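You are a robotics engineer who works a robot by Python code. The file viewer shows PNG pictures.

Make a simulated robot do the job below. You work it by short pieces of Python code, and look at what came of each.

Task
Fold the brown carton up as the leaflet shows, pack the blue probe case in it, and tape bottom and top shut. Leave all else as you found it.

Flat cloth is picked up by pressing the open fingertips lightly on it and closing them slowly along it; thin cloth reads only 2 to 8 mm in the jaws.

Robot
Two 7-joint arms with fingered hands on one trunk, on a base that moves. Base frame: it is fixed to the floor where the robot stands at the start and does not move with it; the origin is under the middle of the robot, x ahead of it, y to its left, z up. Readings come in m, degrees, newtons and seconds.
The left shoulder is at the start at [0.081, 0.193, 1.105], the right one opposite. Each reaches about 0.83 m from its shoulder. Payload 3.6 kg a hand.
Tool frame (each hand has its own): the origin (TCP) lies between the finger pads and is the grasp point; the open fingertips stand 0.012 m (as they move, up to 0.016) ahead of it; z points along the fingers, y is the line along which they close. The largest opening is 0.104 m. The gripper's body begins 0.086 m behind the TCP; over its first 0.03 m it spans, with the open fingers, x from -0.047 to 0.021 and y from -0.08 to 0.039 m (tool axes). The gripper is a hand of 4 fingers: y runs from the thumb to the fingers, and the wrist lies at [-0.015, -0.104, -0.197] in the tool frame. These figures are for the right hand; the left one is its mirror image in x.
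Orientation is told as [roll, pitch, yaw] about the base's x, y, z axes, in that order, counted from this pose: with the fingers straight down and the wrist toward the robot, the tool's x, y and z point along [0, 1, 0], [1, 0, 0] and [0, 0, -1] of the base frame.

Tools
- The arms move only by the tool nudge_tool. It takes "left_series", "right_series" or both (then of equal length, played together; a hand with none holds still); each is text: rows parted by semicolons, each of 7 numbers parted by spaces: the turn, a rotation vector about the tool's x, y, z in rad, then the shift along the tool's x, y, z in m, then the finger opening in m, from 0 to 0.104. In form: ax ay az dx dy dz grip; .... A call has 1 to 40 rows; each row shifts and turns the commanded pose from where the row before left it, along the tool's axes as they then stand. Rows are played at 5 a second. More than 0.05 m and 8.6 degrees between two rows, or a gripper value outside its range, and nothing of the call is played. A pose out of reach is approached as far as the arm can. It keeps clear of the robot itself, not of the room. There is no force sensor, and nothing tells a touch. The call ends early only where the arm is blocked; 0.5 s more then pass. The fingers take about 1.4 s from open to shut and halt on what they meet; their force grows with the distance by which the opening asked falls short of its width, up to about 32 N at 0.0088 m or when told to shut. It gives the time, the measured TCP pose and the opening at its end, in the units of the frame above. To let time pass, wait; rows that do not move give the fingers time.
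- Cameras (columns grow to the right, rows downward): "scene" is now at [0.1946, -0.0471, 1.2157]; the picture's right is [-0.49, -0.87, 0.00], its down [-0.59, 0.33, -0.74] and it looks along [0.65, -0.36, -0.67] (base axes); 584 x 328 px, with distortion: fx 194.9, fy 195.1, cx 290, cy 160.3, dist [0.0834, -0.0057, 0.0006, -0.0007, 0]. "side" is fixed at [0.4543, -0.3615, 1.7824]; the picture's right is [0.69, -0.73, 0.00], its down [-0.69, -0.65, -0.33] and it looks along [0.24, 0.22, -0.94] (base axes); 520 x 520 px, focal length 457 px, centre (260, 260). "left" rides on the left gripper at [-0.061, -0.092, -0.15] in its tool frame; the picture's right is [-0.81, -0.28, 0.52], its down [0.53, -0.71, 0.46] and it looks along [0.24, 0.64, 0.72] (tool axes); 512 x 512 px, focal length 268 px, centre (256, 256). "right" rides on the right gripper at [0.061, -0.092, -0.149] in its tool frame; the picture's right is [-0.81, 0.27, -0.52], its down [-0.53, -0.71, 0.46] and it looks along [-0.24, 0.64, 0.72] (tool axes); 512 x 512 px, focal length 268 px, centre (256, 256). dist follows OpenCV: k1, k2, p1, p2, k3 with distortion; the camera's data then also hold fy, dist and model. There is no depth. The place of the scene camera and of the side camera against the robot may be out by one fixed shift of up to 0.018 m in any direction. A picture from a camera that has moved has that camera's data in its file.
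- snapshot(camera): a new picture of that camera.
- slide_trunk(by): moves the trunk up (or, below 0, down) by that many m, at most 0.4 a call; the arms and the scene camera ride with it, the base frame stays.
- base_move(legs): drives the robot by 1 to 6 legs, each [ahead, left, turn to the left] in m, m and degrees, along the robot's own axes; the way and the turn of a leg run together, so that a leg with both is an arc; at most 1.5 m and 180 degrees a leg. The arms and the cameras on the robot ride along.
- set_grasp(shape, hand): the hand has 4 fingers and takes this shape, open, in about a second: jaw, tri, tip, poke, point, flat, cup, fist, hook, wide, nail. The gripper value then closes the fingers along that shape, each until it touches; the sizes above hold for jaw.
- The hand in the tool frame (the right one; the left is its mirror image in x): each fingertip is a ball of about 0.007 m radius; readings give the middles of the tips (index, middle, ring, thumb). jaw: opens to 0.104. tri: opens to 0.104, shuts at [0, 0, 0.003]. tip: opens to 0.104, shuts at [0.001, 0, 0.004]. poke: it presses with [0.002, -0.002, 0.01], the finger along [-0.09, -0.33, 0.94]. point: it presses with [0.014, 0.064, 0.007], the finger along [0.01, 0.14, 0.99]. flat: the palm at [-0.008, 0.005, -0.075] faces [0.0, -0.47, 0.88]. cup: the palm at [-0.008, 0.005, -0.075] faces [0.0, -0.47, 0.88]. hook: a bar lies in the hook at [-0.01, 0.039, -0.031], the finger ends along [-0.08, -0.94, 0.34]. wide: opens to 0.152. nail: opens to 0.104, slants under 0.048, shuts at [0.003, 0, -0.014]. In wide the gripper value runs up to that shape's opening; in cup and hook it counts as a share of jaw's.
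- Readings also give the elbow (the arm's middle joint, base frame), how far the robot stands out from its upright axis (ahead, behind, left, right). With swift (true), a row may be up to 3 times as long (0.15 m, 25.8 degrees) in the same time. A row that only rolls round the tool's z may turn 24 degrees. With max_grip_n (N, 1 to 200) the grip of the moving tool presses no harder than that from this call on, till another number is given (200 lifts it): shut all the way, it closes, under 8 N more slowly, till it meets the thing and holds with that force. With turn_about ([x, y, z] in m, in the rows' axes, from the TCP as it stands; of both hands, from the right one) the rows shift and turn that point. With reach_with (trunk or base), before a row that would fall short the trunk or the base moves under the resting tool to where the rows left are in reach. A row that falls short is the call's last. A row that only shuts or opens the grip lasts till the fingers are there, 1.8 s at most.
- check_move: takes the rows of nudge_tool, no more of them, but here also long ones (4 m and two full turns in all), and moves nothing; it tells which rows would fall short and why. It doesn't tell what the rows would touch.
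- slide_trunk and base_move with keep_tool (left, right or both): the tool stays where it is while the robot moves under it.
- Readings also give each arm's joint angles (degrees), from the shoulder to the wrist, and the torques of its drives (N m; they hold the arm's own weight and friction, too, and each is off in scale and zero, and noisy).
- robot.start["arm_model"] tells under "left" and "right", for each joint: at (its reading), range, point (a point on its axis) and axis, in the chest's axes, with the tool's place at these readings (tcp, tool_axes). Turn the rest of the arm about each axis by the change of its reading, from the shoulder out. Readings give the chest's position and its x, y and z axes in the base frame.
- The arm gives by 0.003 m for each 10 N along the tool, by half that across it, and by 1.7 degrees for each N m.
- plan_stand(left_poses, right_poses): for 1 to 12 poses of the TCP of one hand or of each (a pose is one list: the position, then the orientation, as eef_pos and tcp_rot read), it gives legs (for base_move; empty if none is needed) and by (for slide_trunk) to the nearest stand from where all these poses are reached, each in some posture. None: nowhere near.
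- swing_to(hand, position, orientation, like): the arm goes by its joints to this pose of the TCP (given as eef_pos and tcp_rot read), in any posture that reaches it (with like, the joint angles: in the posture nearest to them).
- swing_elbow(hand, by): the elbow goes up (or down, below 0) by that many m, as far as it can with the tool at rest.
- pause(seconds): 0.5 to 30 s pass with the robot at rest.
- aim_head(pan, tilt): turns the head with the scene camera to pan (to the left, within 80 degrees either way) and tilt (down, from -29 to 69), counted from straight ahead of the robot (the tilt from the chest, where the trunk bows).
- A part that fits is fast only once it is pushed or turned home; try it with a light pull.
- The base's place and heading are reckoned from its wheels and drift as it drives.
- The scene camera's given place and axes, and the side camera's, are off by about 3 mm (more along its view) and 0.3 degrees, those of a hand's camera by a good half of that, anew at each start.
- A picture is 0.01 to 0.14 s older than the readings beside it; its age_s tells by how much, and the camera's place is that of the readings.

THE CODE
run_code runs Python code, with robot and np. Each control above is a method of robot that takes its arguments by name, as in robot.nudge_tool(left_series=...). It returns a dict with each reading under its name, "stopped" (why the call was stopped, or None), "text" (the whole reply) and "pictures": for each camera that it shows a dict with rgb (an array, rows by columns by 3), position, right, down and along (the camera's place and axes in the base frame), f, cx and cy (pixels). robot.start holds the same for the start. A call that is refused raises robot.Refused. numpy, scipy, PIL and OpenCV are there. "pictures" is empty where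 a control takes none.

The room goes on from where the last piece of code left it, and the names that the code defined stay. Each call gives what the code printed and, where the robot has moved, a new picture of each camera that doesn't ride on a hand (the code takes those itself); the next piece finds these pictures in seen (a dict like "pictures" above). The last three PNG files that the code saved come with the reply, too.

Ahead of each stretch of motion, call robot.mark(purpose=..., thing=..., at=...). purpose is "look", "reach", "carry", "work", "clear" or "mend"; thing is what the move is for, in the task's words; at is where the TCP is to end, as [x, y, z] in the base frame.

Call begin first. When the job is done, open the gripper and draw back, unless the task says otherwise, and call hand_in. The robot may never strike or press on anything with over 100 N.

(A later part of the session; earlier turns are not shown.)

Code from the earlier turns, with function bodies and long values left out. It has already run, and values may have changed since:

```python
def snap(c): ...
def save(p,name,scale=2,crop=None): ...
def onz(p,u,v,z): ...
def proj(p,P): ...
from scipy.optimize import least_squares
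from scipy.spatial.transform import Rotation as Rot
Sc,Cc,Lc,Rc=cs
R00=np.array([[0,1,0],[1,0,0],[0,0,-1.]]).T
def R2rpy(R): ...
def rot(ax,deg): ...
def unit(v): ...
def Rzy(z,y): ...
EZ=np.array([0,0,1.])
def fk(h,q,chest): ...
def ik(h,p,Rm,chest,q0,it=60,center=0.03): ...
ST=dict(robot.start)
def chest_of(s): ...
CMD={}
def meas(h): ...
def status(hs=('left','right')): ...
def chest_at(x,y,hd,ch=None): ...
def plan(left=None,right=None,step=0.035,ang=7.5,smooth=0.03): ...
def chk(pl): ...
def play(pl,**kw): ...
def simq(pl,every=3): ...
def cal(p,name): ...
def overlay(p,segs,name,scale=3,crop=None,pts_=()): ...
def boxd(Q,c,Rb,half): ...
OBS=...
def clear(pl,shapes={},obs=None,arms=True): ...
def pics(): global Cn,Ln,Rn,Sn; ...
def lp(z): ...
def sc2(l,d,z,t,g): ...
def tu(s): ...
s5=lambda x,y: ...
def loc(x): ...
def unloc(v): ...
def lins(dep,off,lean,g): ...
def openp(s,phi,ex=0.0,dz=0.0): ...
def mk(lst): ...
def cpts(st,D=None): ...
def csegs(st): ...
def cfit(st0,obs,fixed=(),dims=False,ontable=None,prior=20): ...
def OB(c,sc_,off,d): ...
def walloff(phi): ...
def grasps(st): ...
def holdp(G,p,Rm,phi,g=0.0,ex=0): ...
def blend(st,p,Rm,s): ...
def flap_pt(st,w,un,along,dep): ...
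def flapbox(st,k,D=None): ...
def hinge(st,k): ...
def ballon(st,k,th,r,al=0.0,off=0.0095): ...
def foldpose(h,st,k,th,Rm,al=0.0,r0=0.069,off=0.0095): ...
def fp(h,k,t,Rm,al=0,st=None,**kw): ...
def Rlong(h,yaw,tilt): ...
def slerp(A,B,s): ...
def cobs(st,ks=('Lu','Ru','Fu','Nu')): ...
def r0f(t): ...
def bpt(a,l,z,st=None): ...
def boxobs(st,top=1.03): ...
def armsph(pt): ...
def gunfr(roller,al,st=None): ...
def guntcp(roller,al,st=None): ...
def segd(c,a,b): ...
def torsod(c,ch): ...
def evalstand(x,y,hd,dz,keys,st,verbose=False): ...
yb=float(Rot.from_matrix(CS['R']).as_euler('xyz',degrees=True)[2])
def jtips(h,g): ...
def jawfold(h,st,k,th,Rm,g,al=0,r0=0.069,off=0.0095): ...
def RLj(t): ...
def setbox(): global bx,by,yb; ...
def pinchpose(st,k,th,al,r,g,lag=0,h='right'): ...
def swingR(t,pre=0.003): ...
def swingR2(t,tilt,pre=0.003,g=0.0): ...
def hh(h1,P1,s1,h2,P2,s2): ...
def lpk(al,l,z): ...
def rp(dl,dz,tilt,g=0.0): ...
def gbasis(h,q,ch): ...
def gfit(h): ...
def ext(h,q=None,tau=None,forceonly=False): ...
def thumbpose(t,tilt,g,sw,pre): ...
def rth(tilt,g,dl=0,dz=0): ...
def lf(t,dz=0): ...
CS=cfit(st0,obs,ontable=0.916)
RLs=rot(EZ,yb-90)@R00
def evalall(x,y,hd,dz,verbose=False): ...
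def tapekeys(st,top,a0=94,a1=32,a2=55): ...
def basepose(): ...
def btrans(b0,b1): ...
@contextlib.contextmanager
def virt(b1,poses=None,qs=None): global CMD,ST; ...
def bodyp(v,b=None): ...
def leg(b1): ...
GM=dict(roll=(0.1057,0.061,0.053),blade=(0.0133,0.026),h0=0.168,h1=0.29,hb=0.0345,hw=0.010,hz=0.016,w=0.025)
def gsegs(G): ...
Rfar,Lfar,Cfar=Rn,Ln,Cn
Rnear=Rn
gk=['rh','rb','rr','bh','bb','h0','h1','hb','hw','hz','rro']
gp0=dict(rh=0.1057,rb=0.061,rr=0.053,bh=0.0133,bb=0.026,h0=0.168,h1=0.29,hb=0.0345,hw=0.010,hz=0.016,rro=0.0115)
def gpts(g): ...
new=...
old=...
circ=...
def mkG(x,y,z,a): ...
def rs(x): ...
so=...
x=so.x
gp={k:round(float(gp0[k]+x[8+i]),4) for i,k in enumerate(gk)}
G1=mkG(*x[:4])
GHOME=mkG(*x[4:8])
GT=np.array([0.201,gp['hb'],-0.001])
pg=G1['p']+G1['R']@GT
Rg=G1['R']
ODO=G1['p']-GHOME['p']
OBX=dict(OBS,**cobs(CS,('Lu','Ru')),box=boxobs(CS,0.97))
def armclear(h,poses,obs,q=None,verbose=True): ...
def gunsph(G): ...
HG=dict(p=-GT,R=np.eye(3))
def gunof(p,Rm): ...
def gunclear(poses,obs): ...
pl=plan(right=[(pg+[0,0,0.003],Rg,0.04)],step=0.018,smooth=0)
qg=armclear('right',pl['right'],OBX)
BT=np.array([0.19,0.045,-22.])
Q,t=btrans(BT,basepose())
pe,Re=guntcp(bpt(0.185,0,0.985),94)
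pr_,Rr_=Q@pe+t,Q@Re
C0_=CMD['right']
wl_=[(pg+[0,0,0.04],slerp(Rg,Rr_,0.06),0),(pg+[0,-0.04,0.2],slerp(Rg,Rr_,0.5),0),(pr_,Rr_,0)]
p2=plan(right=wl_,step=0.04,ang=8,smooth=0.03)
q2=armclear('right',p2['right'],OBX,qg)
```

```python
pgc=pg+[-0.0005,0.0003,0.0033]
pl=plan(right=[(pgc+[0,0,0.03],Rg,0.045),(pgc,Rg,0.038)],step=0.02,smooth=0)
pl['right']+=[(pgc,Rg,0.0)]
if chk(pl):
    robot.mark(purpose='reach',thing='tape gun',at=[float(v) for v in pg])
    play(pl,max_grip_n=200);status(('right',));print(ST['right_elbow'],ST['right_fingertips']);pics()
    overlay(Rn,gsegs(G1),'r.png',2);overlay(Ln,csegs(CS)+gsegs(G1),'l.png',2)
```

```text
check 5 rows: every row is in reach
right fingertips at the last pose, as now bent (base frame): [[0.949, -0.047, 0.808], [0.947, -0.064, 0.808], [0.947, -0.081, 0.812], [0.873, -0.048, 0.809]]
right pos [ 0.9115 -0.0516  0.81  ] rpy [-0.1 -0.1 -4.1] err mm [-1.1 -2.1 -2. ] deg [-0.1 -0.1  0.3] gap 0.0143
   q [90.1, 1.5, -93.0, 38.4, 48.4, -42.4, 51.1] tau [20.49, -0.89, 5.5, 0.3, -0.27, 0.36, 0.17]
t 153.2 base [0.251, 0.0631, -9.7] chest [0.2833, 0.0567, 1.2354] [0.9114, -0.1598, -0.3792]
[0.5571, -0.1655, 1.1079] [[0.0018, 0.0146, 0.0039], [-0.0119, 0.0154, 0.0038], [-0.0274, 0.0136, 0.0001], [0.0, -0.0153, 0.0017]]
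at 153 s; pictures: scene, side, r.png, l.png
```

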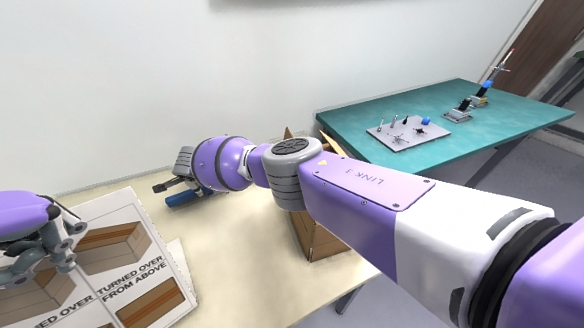

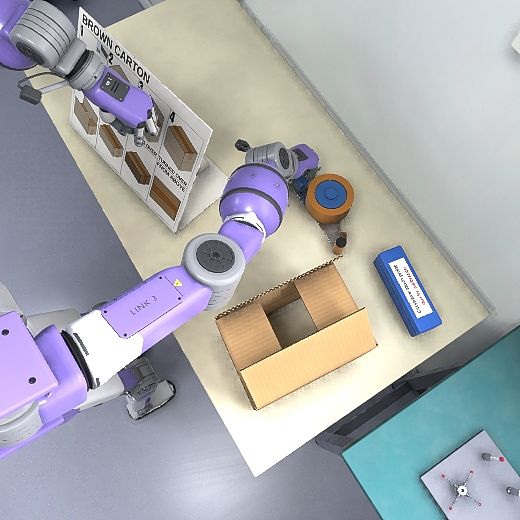

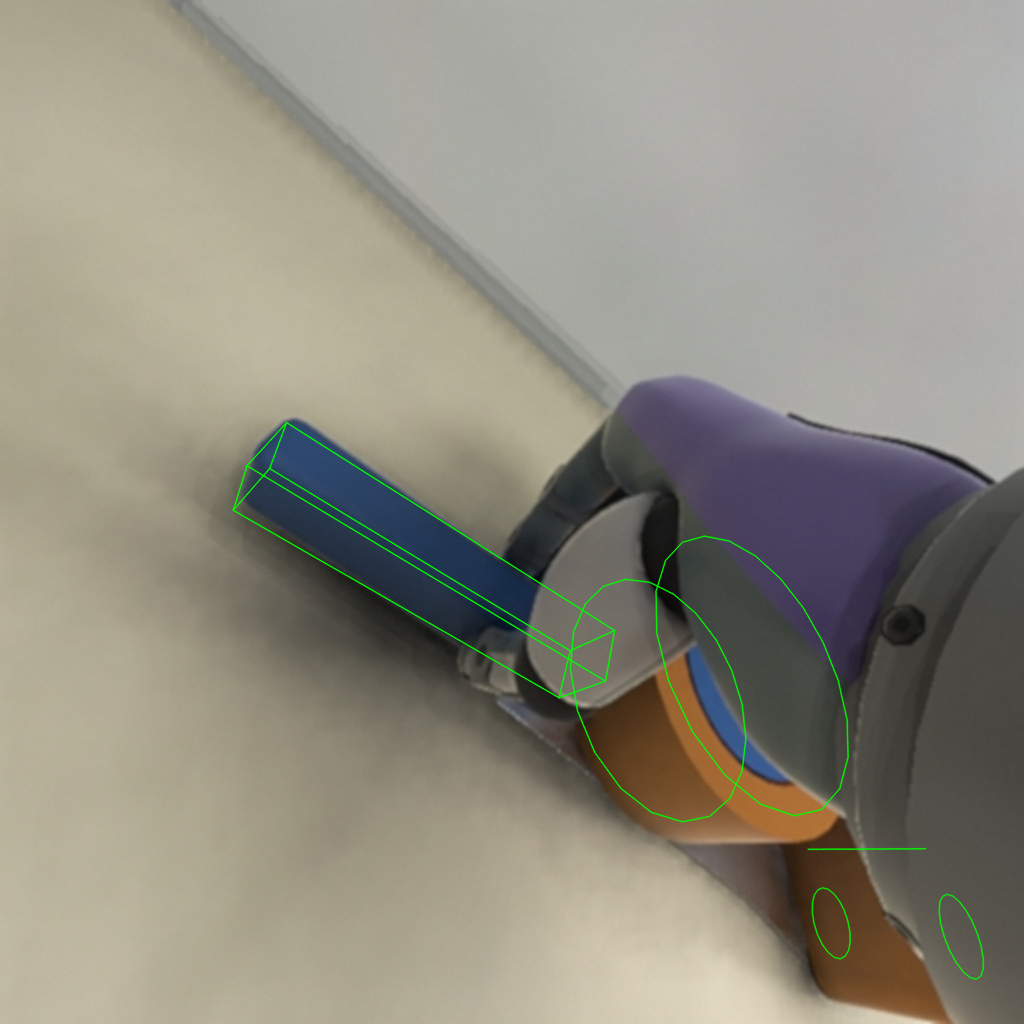

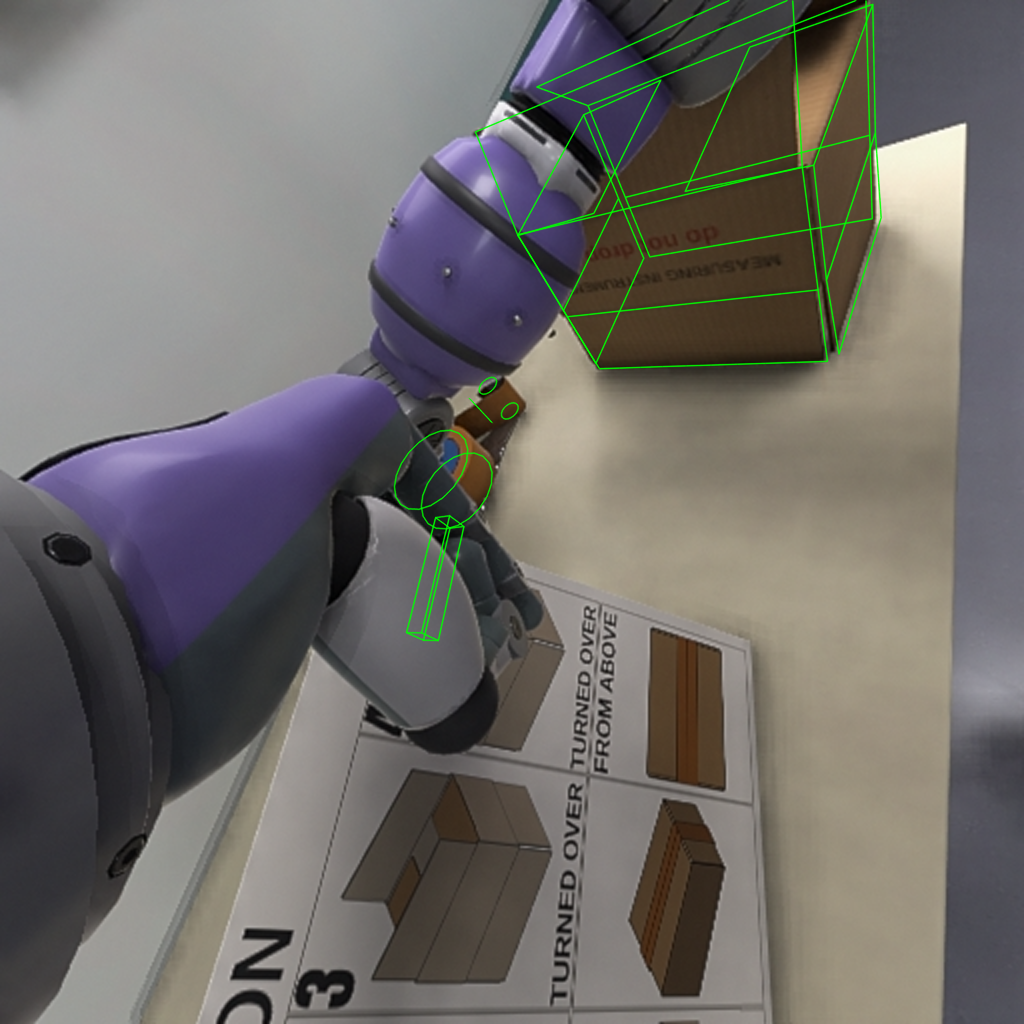

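```python
pe,Re=guntcp(bpt(0.165,0,0.985),92);pr_,Rr_=Q@pe+t,Q@Re
wl_=[(pgc+[0,0,0.06],slerp(Rg,Rr_,0.04),0),(pgc+[0,-0.03,0.21],slerp(Rg,Rr_,0.42),0),(pr_,Rr_,0)]
pl=plan(right=wl_,step=0.036,ang=8,smooth=0.03)
gunclear(pl['right'],OBX);q2=armclear('right',pl['right'],OBX);print(len(pl['right']),q2.round());clear(pl,obs=OBX,arms=False)
if chk(pl):
    robot.mark(purpose='carry',thing='tape gun',at=[float(v) for v in pr_])
    play(pl);status(('right',));print(ST['right_elbow'],ST['right_fingertips'],ext('right'),ext('right',forceonly=True));pics()
    Gn=gunof(*meas('right'))
    overlay(Rn,gsegs(Gn),'r.png',2);overlay(Ln,gsegs(Gn),'l.png',2);overlay(Cn,gsegs(Gn),'c.png',5,(160,20,360,200))
```

```text
gun {'table': (0.028, 0, 26)}
{'Lu': (0.006, 0, np.int64(0), array([ 0.559, -0.19 ,  1.125])), 'Ru': (0.048, 8, np.int64(0), array([ 0.51 , -0.319,  1.148]))}
13 [100.  22. -38.  16. 129. -66.   3.]
  clear ('right', 'table') 0.056 row 0 sphere 5
  clear ('right', 'leaflet') 0.041 row 1 sphere 26
check 13 rows: every row is in reach
right fingertips at the last pose, as now bent (base frame): [[0.949, -0.226, 1.184], [0.949, -0.225, 1.172], [0.947, -0.229, 1.157], [0.92, -0.223, 1.185]]
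right pos [ 0.9342 -0.228   1.183 ] rpy [90.1  2.2 -8. ] err mm [-1.3 -2.4 -1.8] deg [0.1 0.2 0.1] gap 0.0127
   q [98.8, 22.4, -35.3, 18.9, 127.1, -65.9, 4.5] tau [24.1, 3.1, 5.03, 5.19, 2.5, 0.13, 0.23]
t 156.3 base [0.251, 0.0631, -9.7] chest [0.2832, 0.0563, 1.2358] [0.9117, -0.1597, -0.3786]
[0.5411, -0.289, 1.1866] [[0.0073, 0.0148, 0.0042], [-0.0109, 0.0156, 0.0041], [-0.0284, 0.0148, 0.0004], [-0.0059, -0.0167, 0.0017]] [-27.77  16.4    1.23  -1.24   1.62  -7.25] [ 2.63  3.   -5.33]
at 156 s; pictures: scene, side, r.png, l.png, c.png
```

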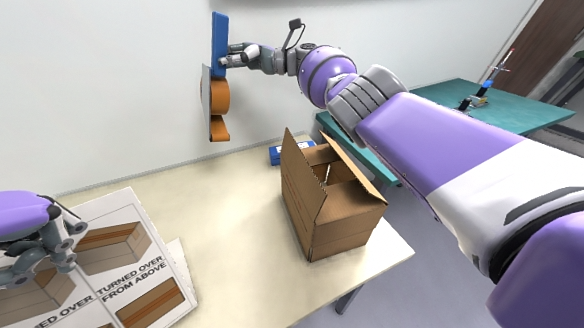

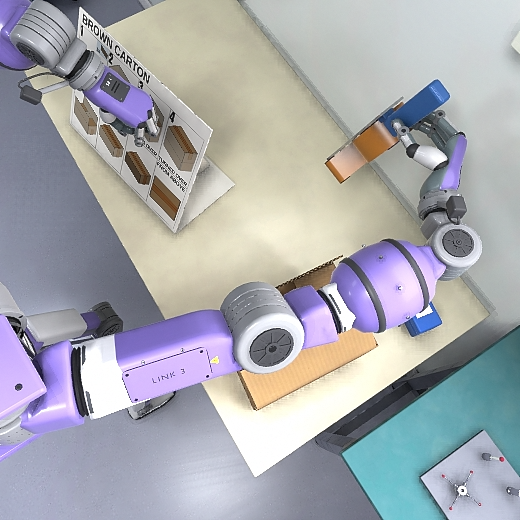

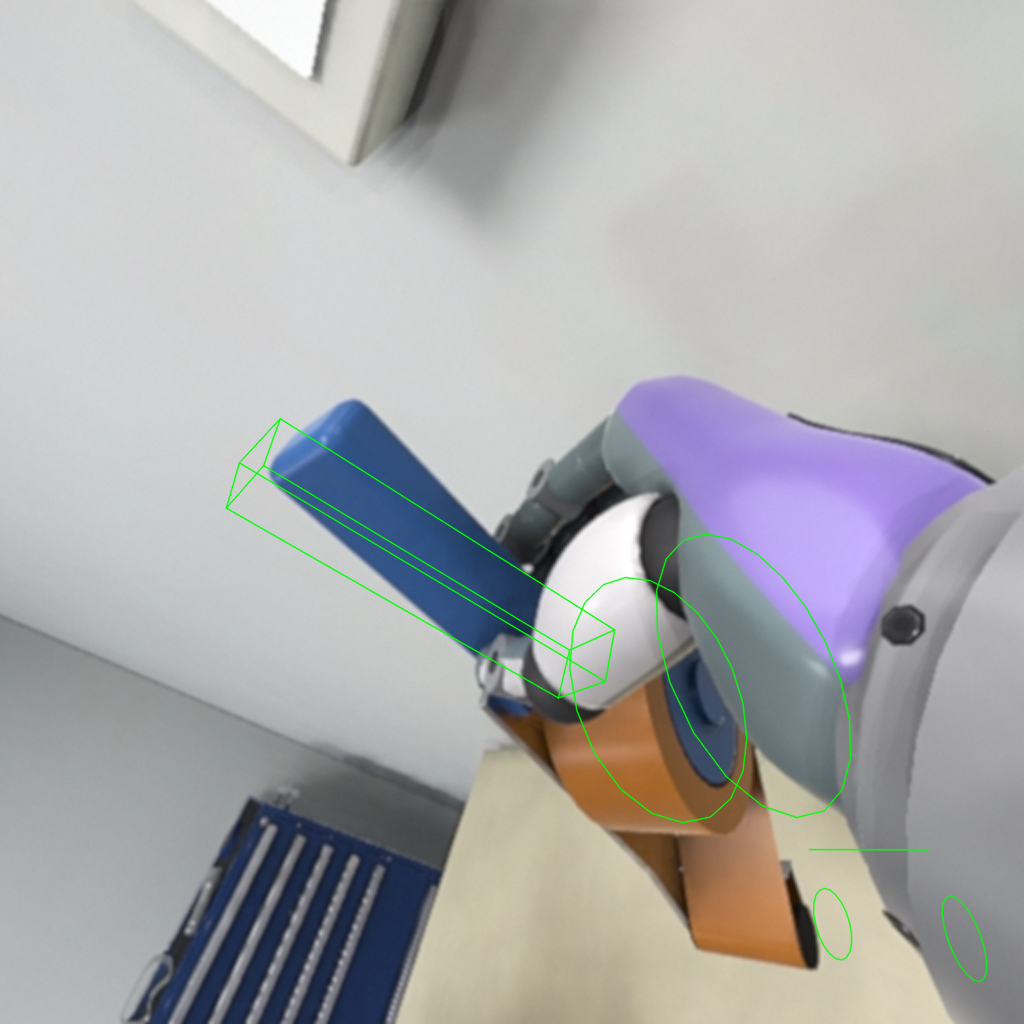

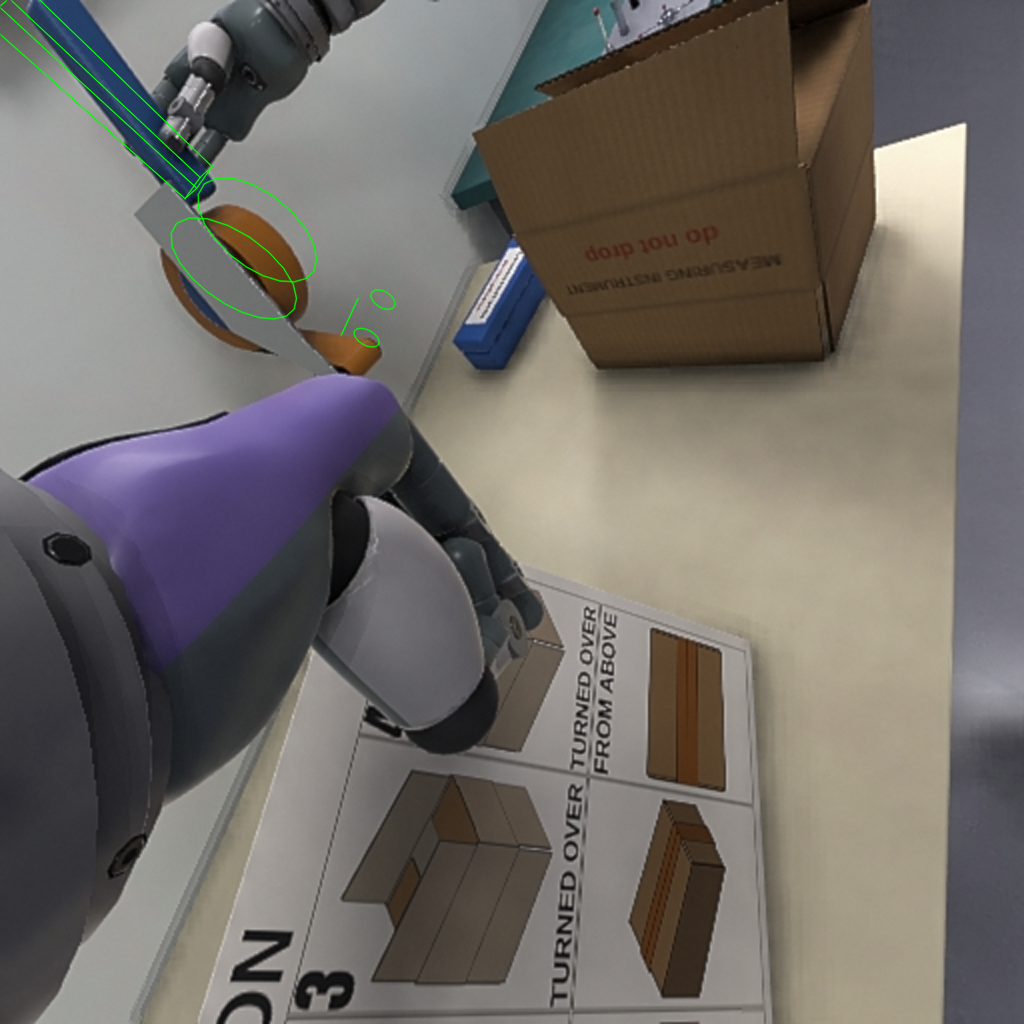

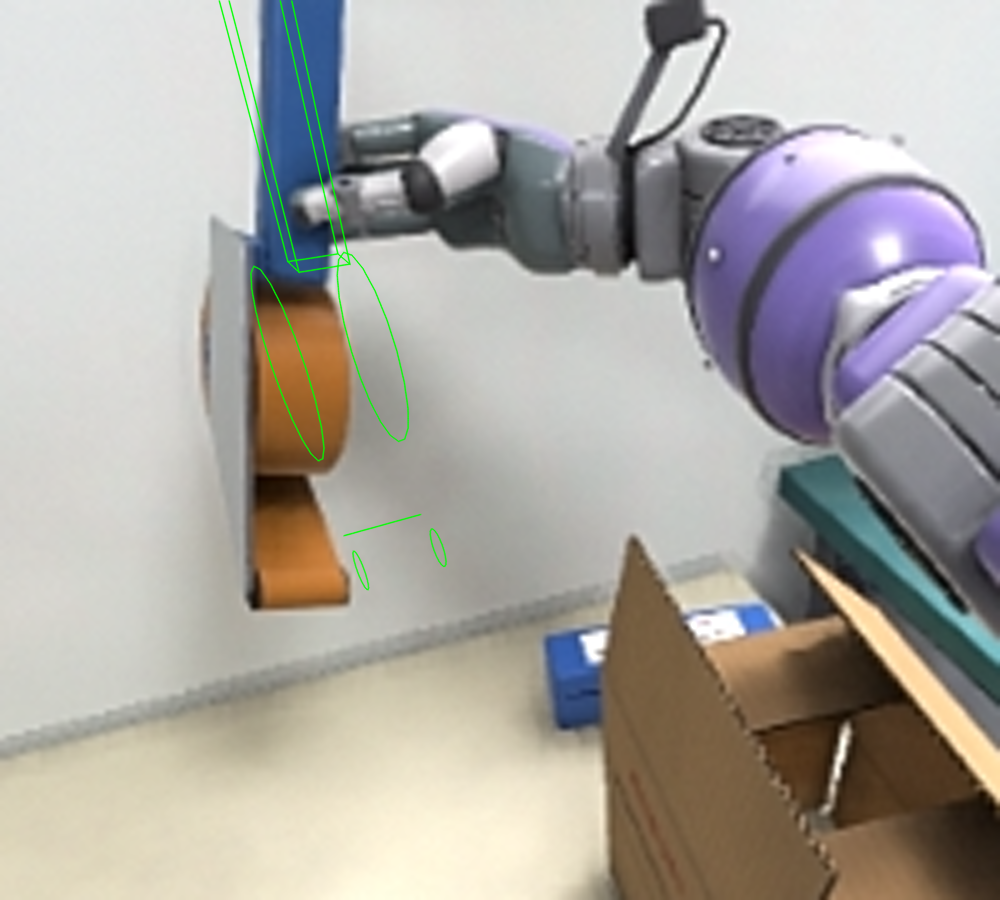

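```python
save(Rn,'a.png',5,(220,300,430,500));save(Rn,'b.png',6,(120,180,280,340));save(Sn,'c.png',7,(315,65,465,195))
```

```text
at 156 s; pictures: a.png, b.png, c.png
```

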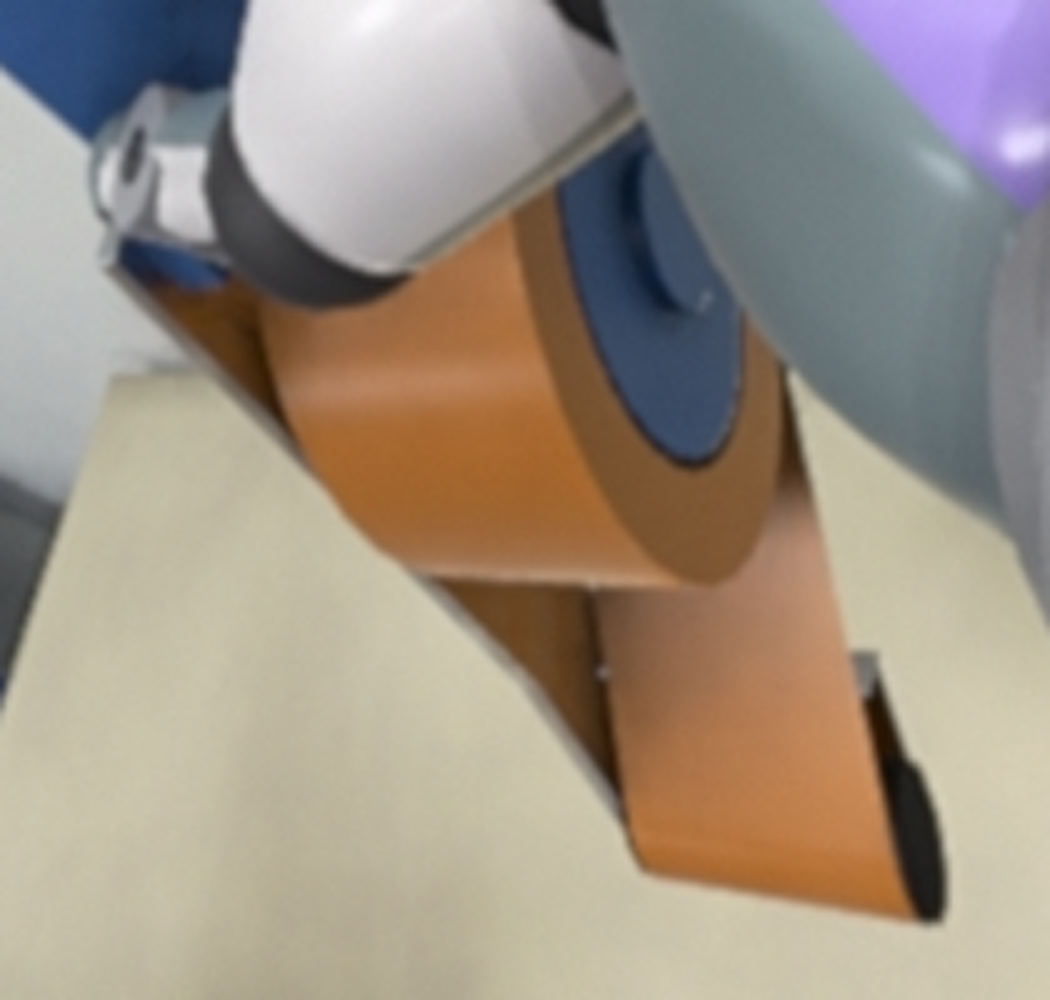

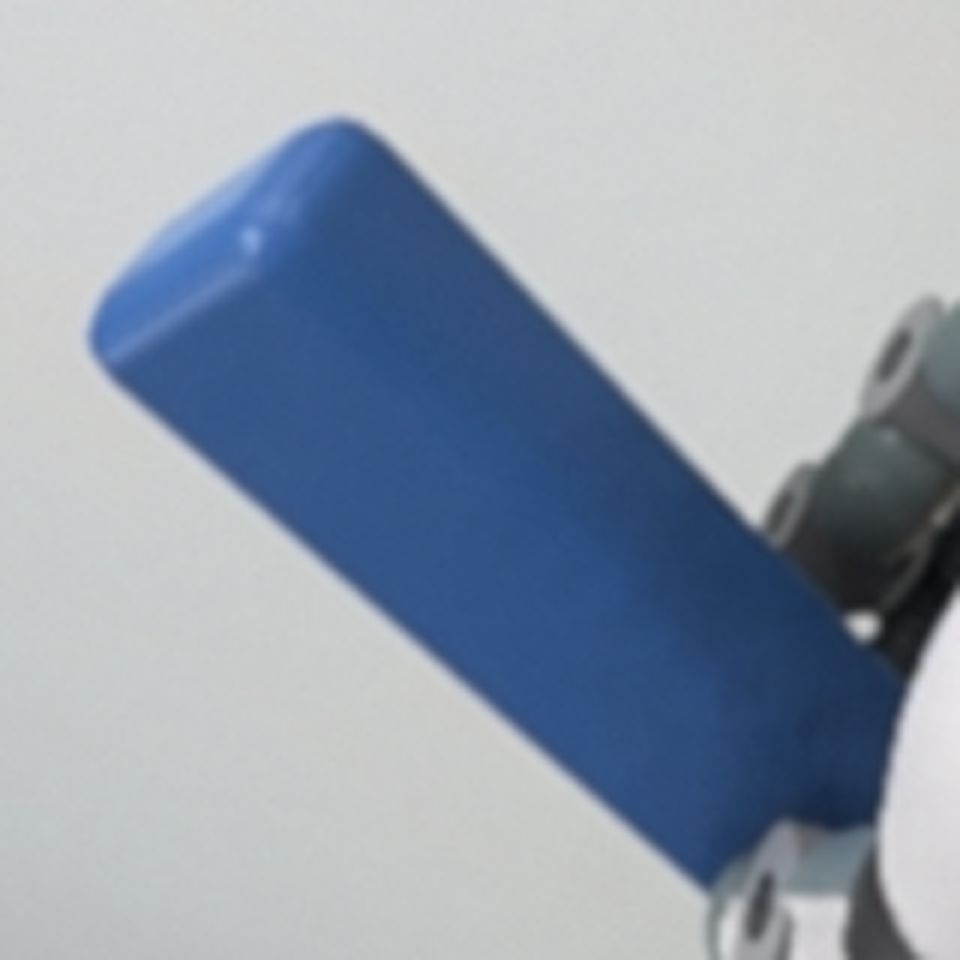

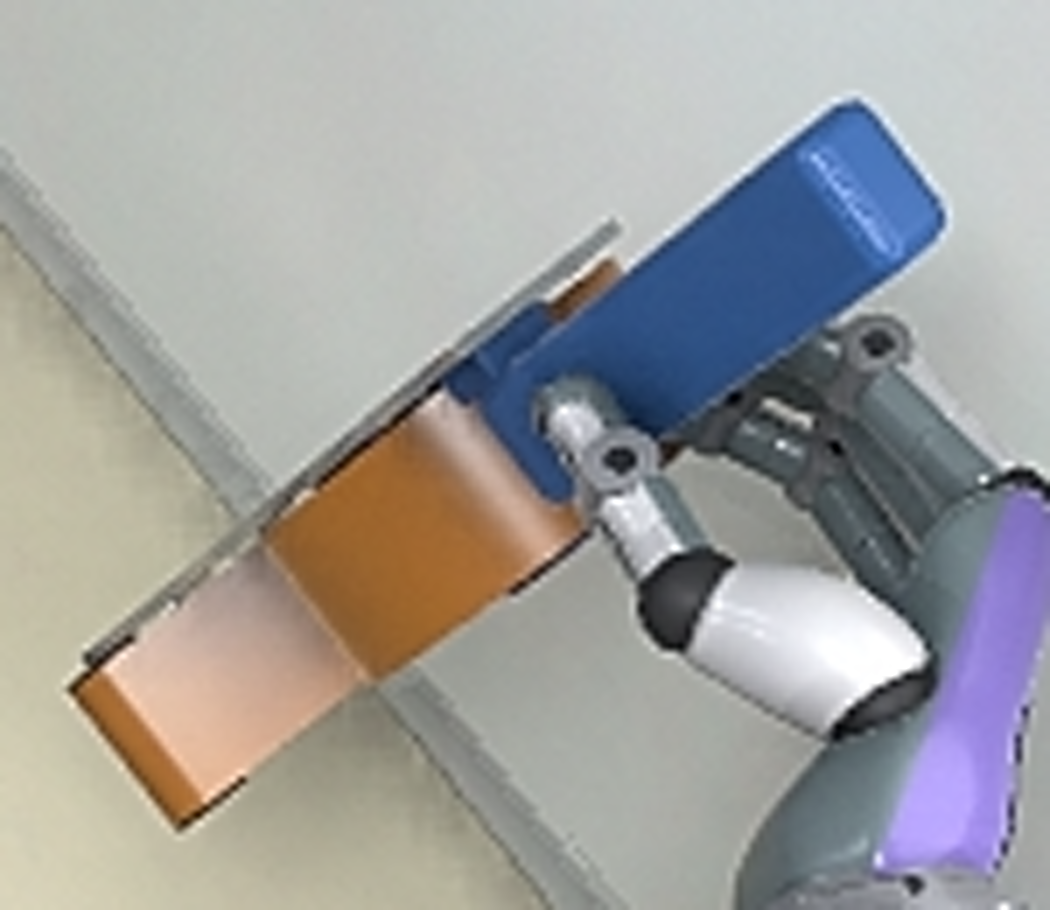

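```python
GQ={k:np.array(v,float) for k,v in gpts(gp).items()};GQ['hub']=np.array([gp['rh'],gp['rb'],-0.0285]);GQ['bl_b']=np.array([gp['bh'],gp['bb'],0.025])
def gfitpose(obs,lines=(),prior=True):
    global HG
    p,Rm=meas('right');piv=np.array([-0.005,0,0.002])
    def mk_(x):
        Q=Rot.from_rotvec(x[3:]).as_matrix();return dict(p=piv+Q@(HG['p']-piv)+x[:3],R=Q@HG['R'])
    def rs(x):
        H=mk_(x);Gp=p+Rm@H['p'];GR=Rm@H['R'];r=[]
        for c,k,u,v in obs:
            P_=Gp+GR@GQ[k];dd=(P_-c['position'])@c['along']/c['f'];own=np.linalg.norm(c['position']-p)<0.2
            r+=list((proj(c,P_)[0]-[u,v])*dd/np.hypot(0.0007 if own else 0.003,0.6*dd))
        for c,(u0,v0),(u1,v1) in lines: # a line parallel to the roller's axis
            a,b=proj(c,np.array([Gp+GR@GQ['ro_t'],Gp+GR@GQ['ro_b']]));e=unit(b-a);f=unit(np.array([u1-u0,v1-v0]));r.append((e[0]*f[1]-e[1]*f[0])/0.015)
        r+=list(x[:3]/0.004)+list(x[3:]/0.3)
        return np.array(r)
    so=least_squares(rs,np.zeros(6),loss='soft_l1',x_scale=[0.003]*3+[0.05]*3);HG=mk_(so.x)
    print('shift',so.x[:3],'turn',np.degrees(so.x[3:]).round(1),'total',np.degrees(Rot.from_matrix(HG['R']).as_rotvec()).round(1),'tcp in gun',(-HG['p']@HG['R']).round(4),'rms',np.sqrt(np.mean(so.fun**2)).round(2))
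    return gunof(p,Rm)
obs=OB(Rn,5,(220,300),dict(ro_t=(917,840),bl_t=(878,652),hub=(678,228)))+OB(Rn,6,(120,180),dict(he_tf=(345,95),he_bn=(68,345)))+OB(Sn,7,(315,65),dict(ro_t=(213,803),ro_b=(100,665),he_tf=(955,215),he_bf=(855,88)))+OB(Cn,5,(160,20),dict(ro_t=(346,585),ro_b=(257,589)))
Gn=gfitpose(obs,[(Rn,(645,872),(920,920))])
overlay(Rn,gsegs(Gn),'r.png',2);overlay(Ln,gsegs(Gn),'l.png',3,(0,0,256,256));overlay(Sn,gsegs(Gn),'s.png',7,(315,65,465,195))
```

```text
shift [-0.0056 -0.0025  0.0017] turn [ 2.4 18.8  0.4] total [ 2.4 18.8  0.4] tcp in gun [0.2072 0.0339 0.0009] rms 1.15
at 156 s; pictures: r.png, l.png, s.png
```

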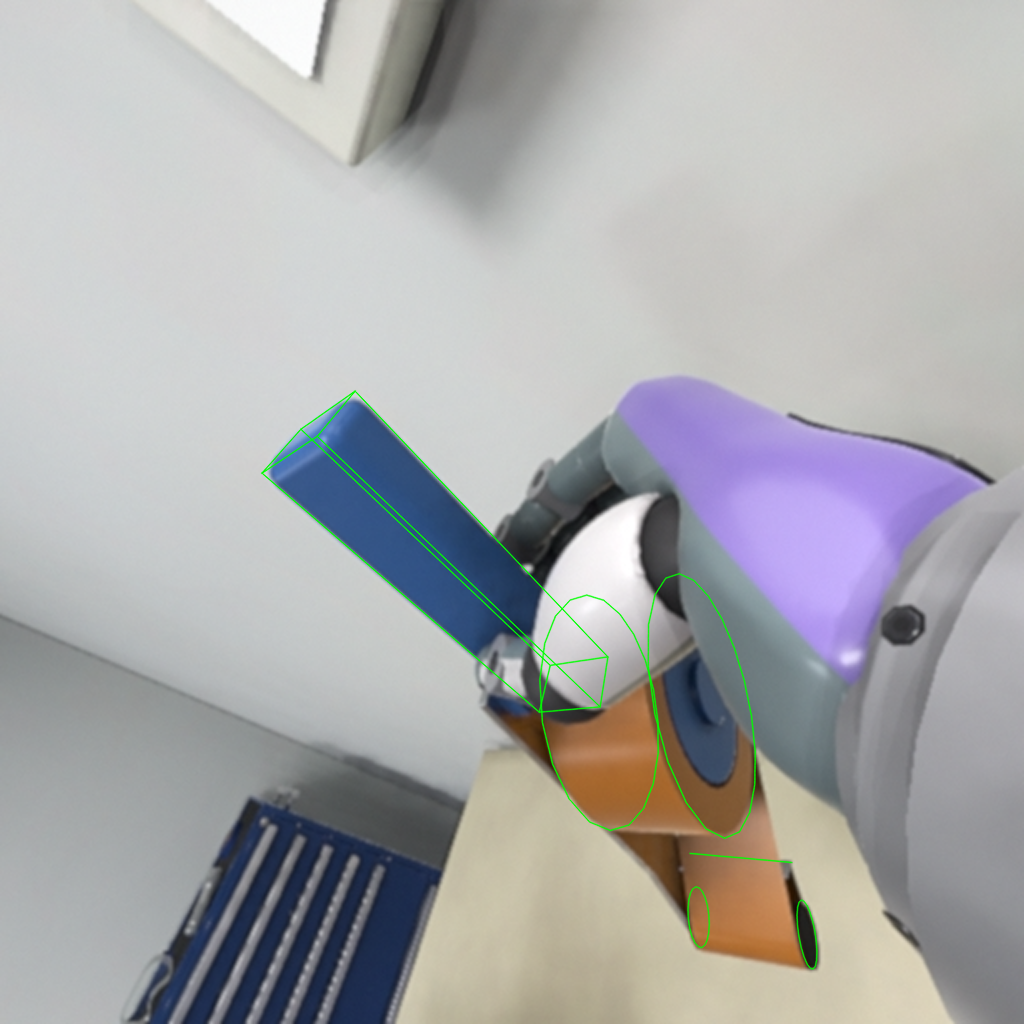

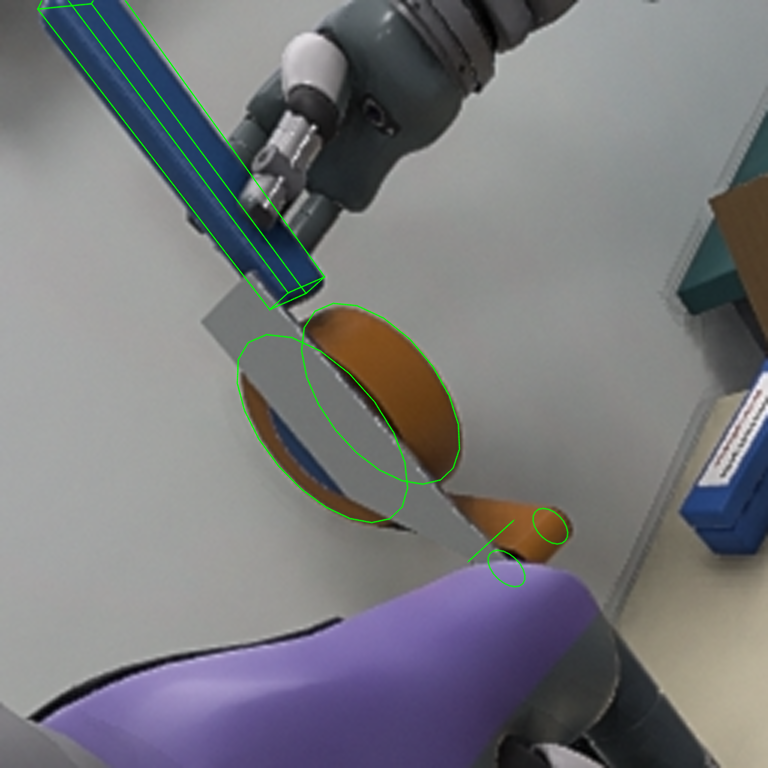

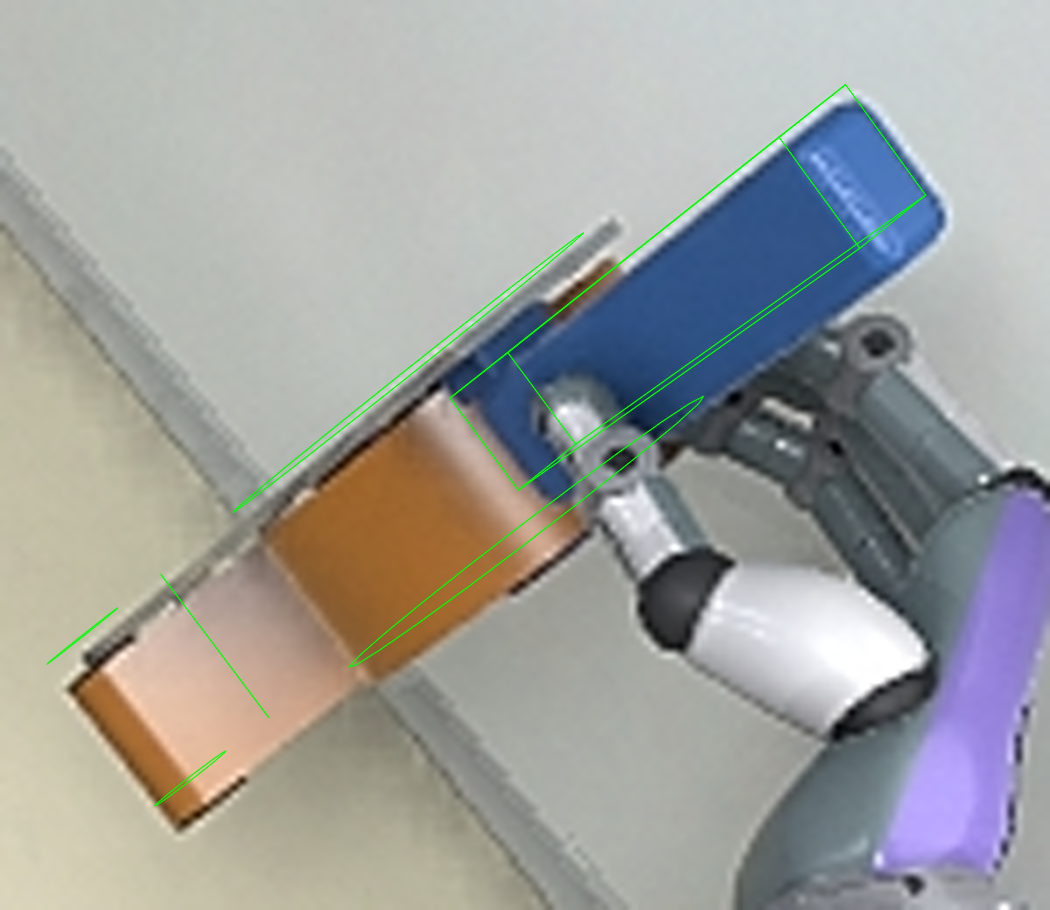

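```python
ODO=np.array([0.001,0.0075,0])
def pics():
    global Ln,Rn,Cn,Sn
    Ln=snap('left');Rn=snap('right');Cn=cal(snap('scene'),'scene');Sn=dict(cal(snap('side'),'side'));Sn['position']=np.array(Sn['position'])+ODO
def tcpof(Gp,GR):
    Rm=GR@HG['R'].T;return Gp-Rm@HG['p'],Rm
def guntcp(roller,al,st=None): return tcpof(*gunfr(roller,al,st))
keys=tapekeys(CS,0.970);out=[]
for dz in (0.04,0):
 for rh in (-10,0,10):
  for a_ in (-0.56,-0.53,-0.50,-0.47,-0.44):
    for l_ in (0.08,0.13,0.18,0.23):
        b=bpt(a_,l_,0);ch=chest_at(b[0],b[1],yb+rh);ch=(ch[0],ch[1]+[0,0,dz])
        ql,el,ml,ptl=ik('left',bpt(-0.04,0,0.975),RLs,ch,np.array([78,29,-53,88,94,-66,-45.]),30)
        if el>0.001 or ml<10:continue
        out.append((evalstand(b[0],b[1],yb+rh,dz,keys,CS)+(ml,),(a_,l_,rh,dz),b[:2].round(3)))
for o in sorted([o for o in out if o[0][0]<0.002],key=lambda o:-min(o[0][1],o[0][3]))[:12]:print(np.round(o[0],3),o[1],o[2])
evalstand(0.19,0.04,-21,0,keys,CS,True)
```

```text
[ 0.    13.537  0.266 14.567] (-0.53, 0.23, 0, 0.04) [0.19  0.089]
[ 0.    12.707  0.245 30.773] (-0.5, 0.23, -10, 0.04) [0.218 0.079]
[ 0.    11.465  0.248 17.067] (-0.5, 0.23, 0, 0.04) [0.218 0.079]
[ 0.    10.525  0.23  32.195] (-0.47, 0.23, -10, 0.04) [0.246 0.068]
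[ 0.    10.009  0.233 19.252] (-0.47, 0.23, 0, 0.04) [0.246 0.068]
[ 0.     8.975  0.218 33.009] (-0.44, 0.23, -10, 0.04) [0.275 0.058]
[ 0.     8.944  0.256 15.277] (-0.53, 0.23, 0, 0) [0.19  0.089]
[ 0.     8.071  0.234 31.23 ] (-0.5, 0.23, -10, 0) [0.218 0.079]
[ 0.     6.854  0.22  20.803] (-0.44, 0.23, 0, 0.04) [0.275 0.058]
[ 0.     6.761  0.24  17.477] (-0.5, 0.23, 0, 0) [0.218 0.079]
[ 0.     5.991  0.23  23.336] (-0.53, 0.18, 0, 0.04) [0.173 0.042]
[ 0.     5.766  0.221 32.497] (-0.47, 0.23, -10, 0) [0.246 0.068]
94 [ 0.778 -0.374  1.122] e 0.000 m 52 [ 84.  34. -34.  54. 105. -57.  21.] el [ 0.35 -0.4   1.13] wr [ 0.61 -0.51  1.18] torso 0.61
94 [ 0.778 -0.374  1.174] e 0.000 m 51 [ 87.  32. -25.  55.  95. -64.  28.] el [ 0.36 -0.39  1.14] wr [ 0.61 -0.51  1.23] torso 0.61
94 [ 0.765 -0.369  1.187] e 0.000 m 49 [ 85.  32. -21.  61.  92. -66.  33.] el [ 0.35 -0.4   1.13] wr [ 0.6  -0.51  1.24] torso 0.59
85 [ 0.622 -0.316  1.192] e 0.000 m 35 [ 52.  48.  -3. 109.  94. -56.  47.] el [ 0.21 -0.42  1.06] wr [ 0.45 -0.45  1.23] torso 0.47
62 [ 0.478 -0.262  1.181] e 0.000 m 6 [ 13.  33.  33. 138. 103. -54.  24.] el [ 0.1  -0.33  0.98] wr [ 0.3  -0.4   1.17] torso 0.32
42 [ 0.372 -0.223  1.146] e 0.000 m 0 [ -4.   6.  49. 144. 127. -69. -15.] el [ 0.05 -0.17  0.94] wr [ 0.2  -0.36  1.09] torso 0.22
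38 [ 0.348 -0.214  1.124] e 0.000 m 2 [ -8.  -0.  50. 142. 132. -76. -26.] el [ 0.04 -0.13  0.95] wr [ 0.18 -0.35  1.06] torso 0.21
32 [ 0.333 -0.208  1.054] e 0.000 m 15 [-11.  -6.  46. 129. 134. -88. -46.] el [ 0.04 -0.1   0.96] wr [ 0.17 -0.35  0.98] torso 0.22
55 [ 0.396 -0.232  1.104] e 0.000 m 3 [ -7.  11.  43. 141. 118. -66.  -9.] el [ 0.03 -0.19  0.95] wr [ 0.22 -0.37  1.08] torso 0.26
at 156 s; pictures: none, as the robot has not moved
```

```python
out=[]
for ly in (90,72):
 RLx=rot(EZ,yb-ly)@R00
 for dz in (0.05,0):
  for rh in (-12,0,12):
   for a_ in (-0.62,-0.59,-0.56,-0.53):
    for l_ in (0.06,0.12,0.18,0.24):
        b=bpt(a_,l_,0);ch=chest_at(b[0],b[1],yb+rh);ch=(ch[0],ch[1]+[0,0,dz])
        ql,el,ml,ptl=ik('left',bpt(-0.05,0,0.975),RLx,ch,np.array([78,29,-53,88,94,-66,-45.]),30)
        if el>0.001 or ml<10:continue
        out.append((evalstand(b[0],b[1],yb+rh,dz,keys,CS)+(ml,),(ly,a_,l_,rh,dz),b[:2].round(3)))
for o in sorted([o for o in out if o[0][0]<0.002],key=lambda o:-min(o[0][1],o[0][3]))[:14]:print(np.round(o[0],3),o[1],o[2])
```

```text
[ 0.    14.788  0.276 16.371] (72, -0.53, 0.24, 0, 0.05) [0.194 0.099]
[ 0.    14.788  0.276 13.491] (90, -0.53, 0.24, 0, 0.05) [0.194 0.099]
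[ 0.    10.678  0.264 14.483] (90, -0.53, 0.24, 0, 0) [0.194 0.099]
[ 0.    10.678  0.264 16.855] (72, -0.53, 0.24, 0, 0) [0.194 0.099]
[ 0.     7.397  0.233 24.16 ] (90, -0.53, 0.18, 0, 0.05) [0.173 0.042]
[ 0.     7.397  0.233 26.854] (72, -0.53, 0.18, 0, 0.05) [0.173 0.042]
[ 0.     7.025  0.236 11.676] (72, -0.53, 0.18, 12, 0.05) [0.173 0.042]
[ 0.     4.141  0.253 14.306] (72, -0.59, 0.12, 12, 0.05) [0.096 0.007]
[ 0.002  4.029  0.197 50.579] (90, -0.53, 0.12, -12, 0.05) [ 0.152 -0.014]
[ 0.002  4.029  0.197 42.792] (72, -0.53, 0.12, -12, 0.05) [ 0.152 -0.014]
[ 0.001  4.022  0.24  21.667] (90, -0.56, 0.18, 0, 0) [0.145 0.053]
[ 0.001  4.022  0.24  25.11 ] (72, -0.56, 0.18, 0, 0) [0.145 0.053]
[ 0.     3.442  0.224 31.138] (90, -0.56, 0.12, 0, 0.05) [ 0.124 -0.003]
[ 0.     3.442  0.224 34.527] (72, -0.56, 0.12, 0, 0.05) [ 0.124 -0.003]
at 156 s; pictures: none, as the robot has not moved
```

```python
print(basepose())
def straddle(st,tL,tR,rL,rR,al,pre=0.0,offs=0.009):
    A=ballon(st,'Lu',tL,rL,0,offs);B=ballon(st,'Ru',tR,rR,0,offs);ax_=st['R'][:,0]
    A=A+ax_*(al-(A-st['p'])@ax_);B=B+ax_*(al-(B-st['p'])@ax_)
    y=unit(B-A);z=np.cross(ax_,y);z=z*np.sign(-z[2]);Rm=Rzy(z,y);g=np.linalg.norm(B-A)-0.015
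    return (A+B)/2-Rm@[0,0,0.003]-pre*EZ,Rm,float(np.clip(g,0,0.104))
SEQ=[(13,47,0.073,0.068,0),(20,52,0.070,0.067,0.001),(28,58,0.066,0.066,0.002),(36,63,0.063,0.065,0.003),(45,68,0.060,0.064,0.004),(54,73,0.058,0.063,0.005),(63,78,0.057,0.062,0.006),(72,82,0.056,0.061,0.007),(81,86,0.055,0.060,0.007),(90,90,0.054,0.060,0.007)]
sl_=[straddle(CS,a,b,c,e,-0.04,f) for a,b,c,e,f in SEQ]
for p,Rm,g in sl_:print(((p-CS['p'])@CS['R']).round(4),R2rpy(Rm).round(1),round(g,4))
S0p=(sl_[0][0]+[0,0,0.032],sl_[0][1],0.104)
C0_=list(CMD['left']);CMD['left'][2]=0.104
pw,Rw=guntcp(bpt(0.172,0,0.955),93)
pl=plan([(S0p[0]+[0.01,0.09,0.022],slerp(CMD['left'][1],S0p[1],0.75),0.104),S0p],[((pw+CMD['right'][0])/2+[0.02,-0.02,0.015],slerp(CMD['right'][1],Rw,0.5),0),(pw,Rw,0)],step=0.04,smooth=0.03)
CMD['left']=C0_
clear(pl,shapes={'left':'jaw'},obs=OBX);gunclear(pl['right'],OBX);armclear('right',pl['right'],OBX);armclear('left',pl['left']+sl_,OBX)
pa={'left':pl['left']+sl_,'right':pl['right']+[pl['right'][-1]]*len(sl_)};simq(pa,6);chk(pa)
```

```text
[ 0.251   0.0631 -9.7   ]
[-0.04    0.0175  0.1175] [   0.     9.7 -110.4] 0.104
[-0.04    0.0153  0.112 ] [   0.    10.9 -110.4] 0.0932
[-0.04    0.0135  0.105 ] [   0.    11.9 -110.4] 0.0818
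[-0.04    0.0114  0.0983] [   0.    12.4 -110.4] 0.0724
[-0.04    0.0093  0.091 ] [   0.    12.1 -110.4] 0.0637
[-0.04    0.0074  0.0836] [   0.    11.6 -110.4] 0.0562
[-0.04    0.0055  0.0762] [   0.    10.9 -110.4] 0.0496
[-0.04    0.0039  0.0691] [   0.     8.1 -110.4] 0.0449
[-0.04    0.0029  0.0628] [   0.     4.4 -110.4] 0.042
[-0.04    0.003   0.0565] [   0.     0.  -110.4] 0.0399
  clear ('left', 'Lu') 0.017 row 10 sphere 15
  clear ('left', 'Ru') 0.022 row 10 sphere 5
gun {'box': (0.037, 10, 0)}
{}
{}
left 0 [0.644 0.089 1.061] e 0.000 m 11 [ 84.  55. -50. 133.  81. -77.  13.] el [0.56 0.45 1.15] wr [0.62 0.19 1.26]
left 6 [ 0.597 -0.133  1.082] e 0.000 m 35 [109.  12. -75. 106.  85. -74.  10.] el [0.65 0.23 1.22] wr [ 0.61 -0.05  1.29]
left 12 [ 0.575 -0.283  1.028] e 0.000 m 3 [114. -20. -89.  62. 100. -66. -21.] el [0.59 0.06 1.24] wr [ 0.61 -0.23  1.24]
left 18 [ 0.571 -0.293  0.985] e 0.000 m 3 [106. -20. -89.  61.  94. -63. -22.] el [0.59 0.06 1.2 ] wr [ 0.61 -0.23  1.2 ]
left 20 [ 0.57  -0.294  0.972] e 0.000 m 8 [102. -15. -88.  67.  92. -55. -23.] el [0.6  0.09 1.18] wr [ 0.62 -0.2   1.17]
right 0 [ 0.928 -0.243  1.185] e 0.000 m 23 [ 96.  24. -27.  25. 117. -66.   9.] el [ 0.53 -0.3   1.17] wr [ 0.79 -0.42  1.18]
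right 6 [ 0.871 -0.342  1.18 ] e 0.000 m 45 [ 85.  36. -10.  47.  96. -70.  21.] el [ 0.47 -0.35  1.14] wr [ 0.71 -0.5   1.21]
right 12 [ 0.81  -0.386  1.16 ] e 0.000 m 45 [ 71.  45.  -3.  65.  94. -70.  28.] el [ 0.41 -0.39  1.1 ] wr [ 0.64 -0.52  1.21]
right 18 [ 0.81  -0.386  1.16 ] e 0.000 m 45 [ 71.  45.  -3.  65.  93. -70.  28.] el [ 0.41 -0.38  1.1 ] wr [ 0.64 -0.52  1.21]
right 20 [ 0.81  -0.386  1.16 ] e 0.000 m 45 [ 71.  45.  -3.  65.  93. -70.  28.] el [ 0.41 -0.38  1.1 ] wr [ 0.64 -0.52  1.21]
check 21 rows: every row is in reach
left fingertips at the last pose, as now bent (base frame): [[0.568, -0.294, 0.97], [0.579, -0.295, 1.02], [0.596, -0.297, 1.028], [0.565, -0.29, 1.014]]
right fingertips at the last pose, as now bent (base frame): [[0.825, -0.388, 1.164], [0.822, -0.393, 1.147], [0.818, -0.401, 1.132], [0.794, -0.381, 1.154]]
at 156 s; pictures: scene, side
```

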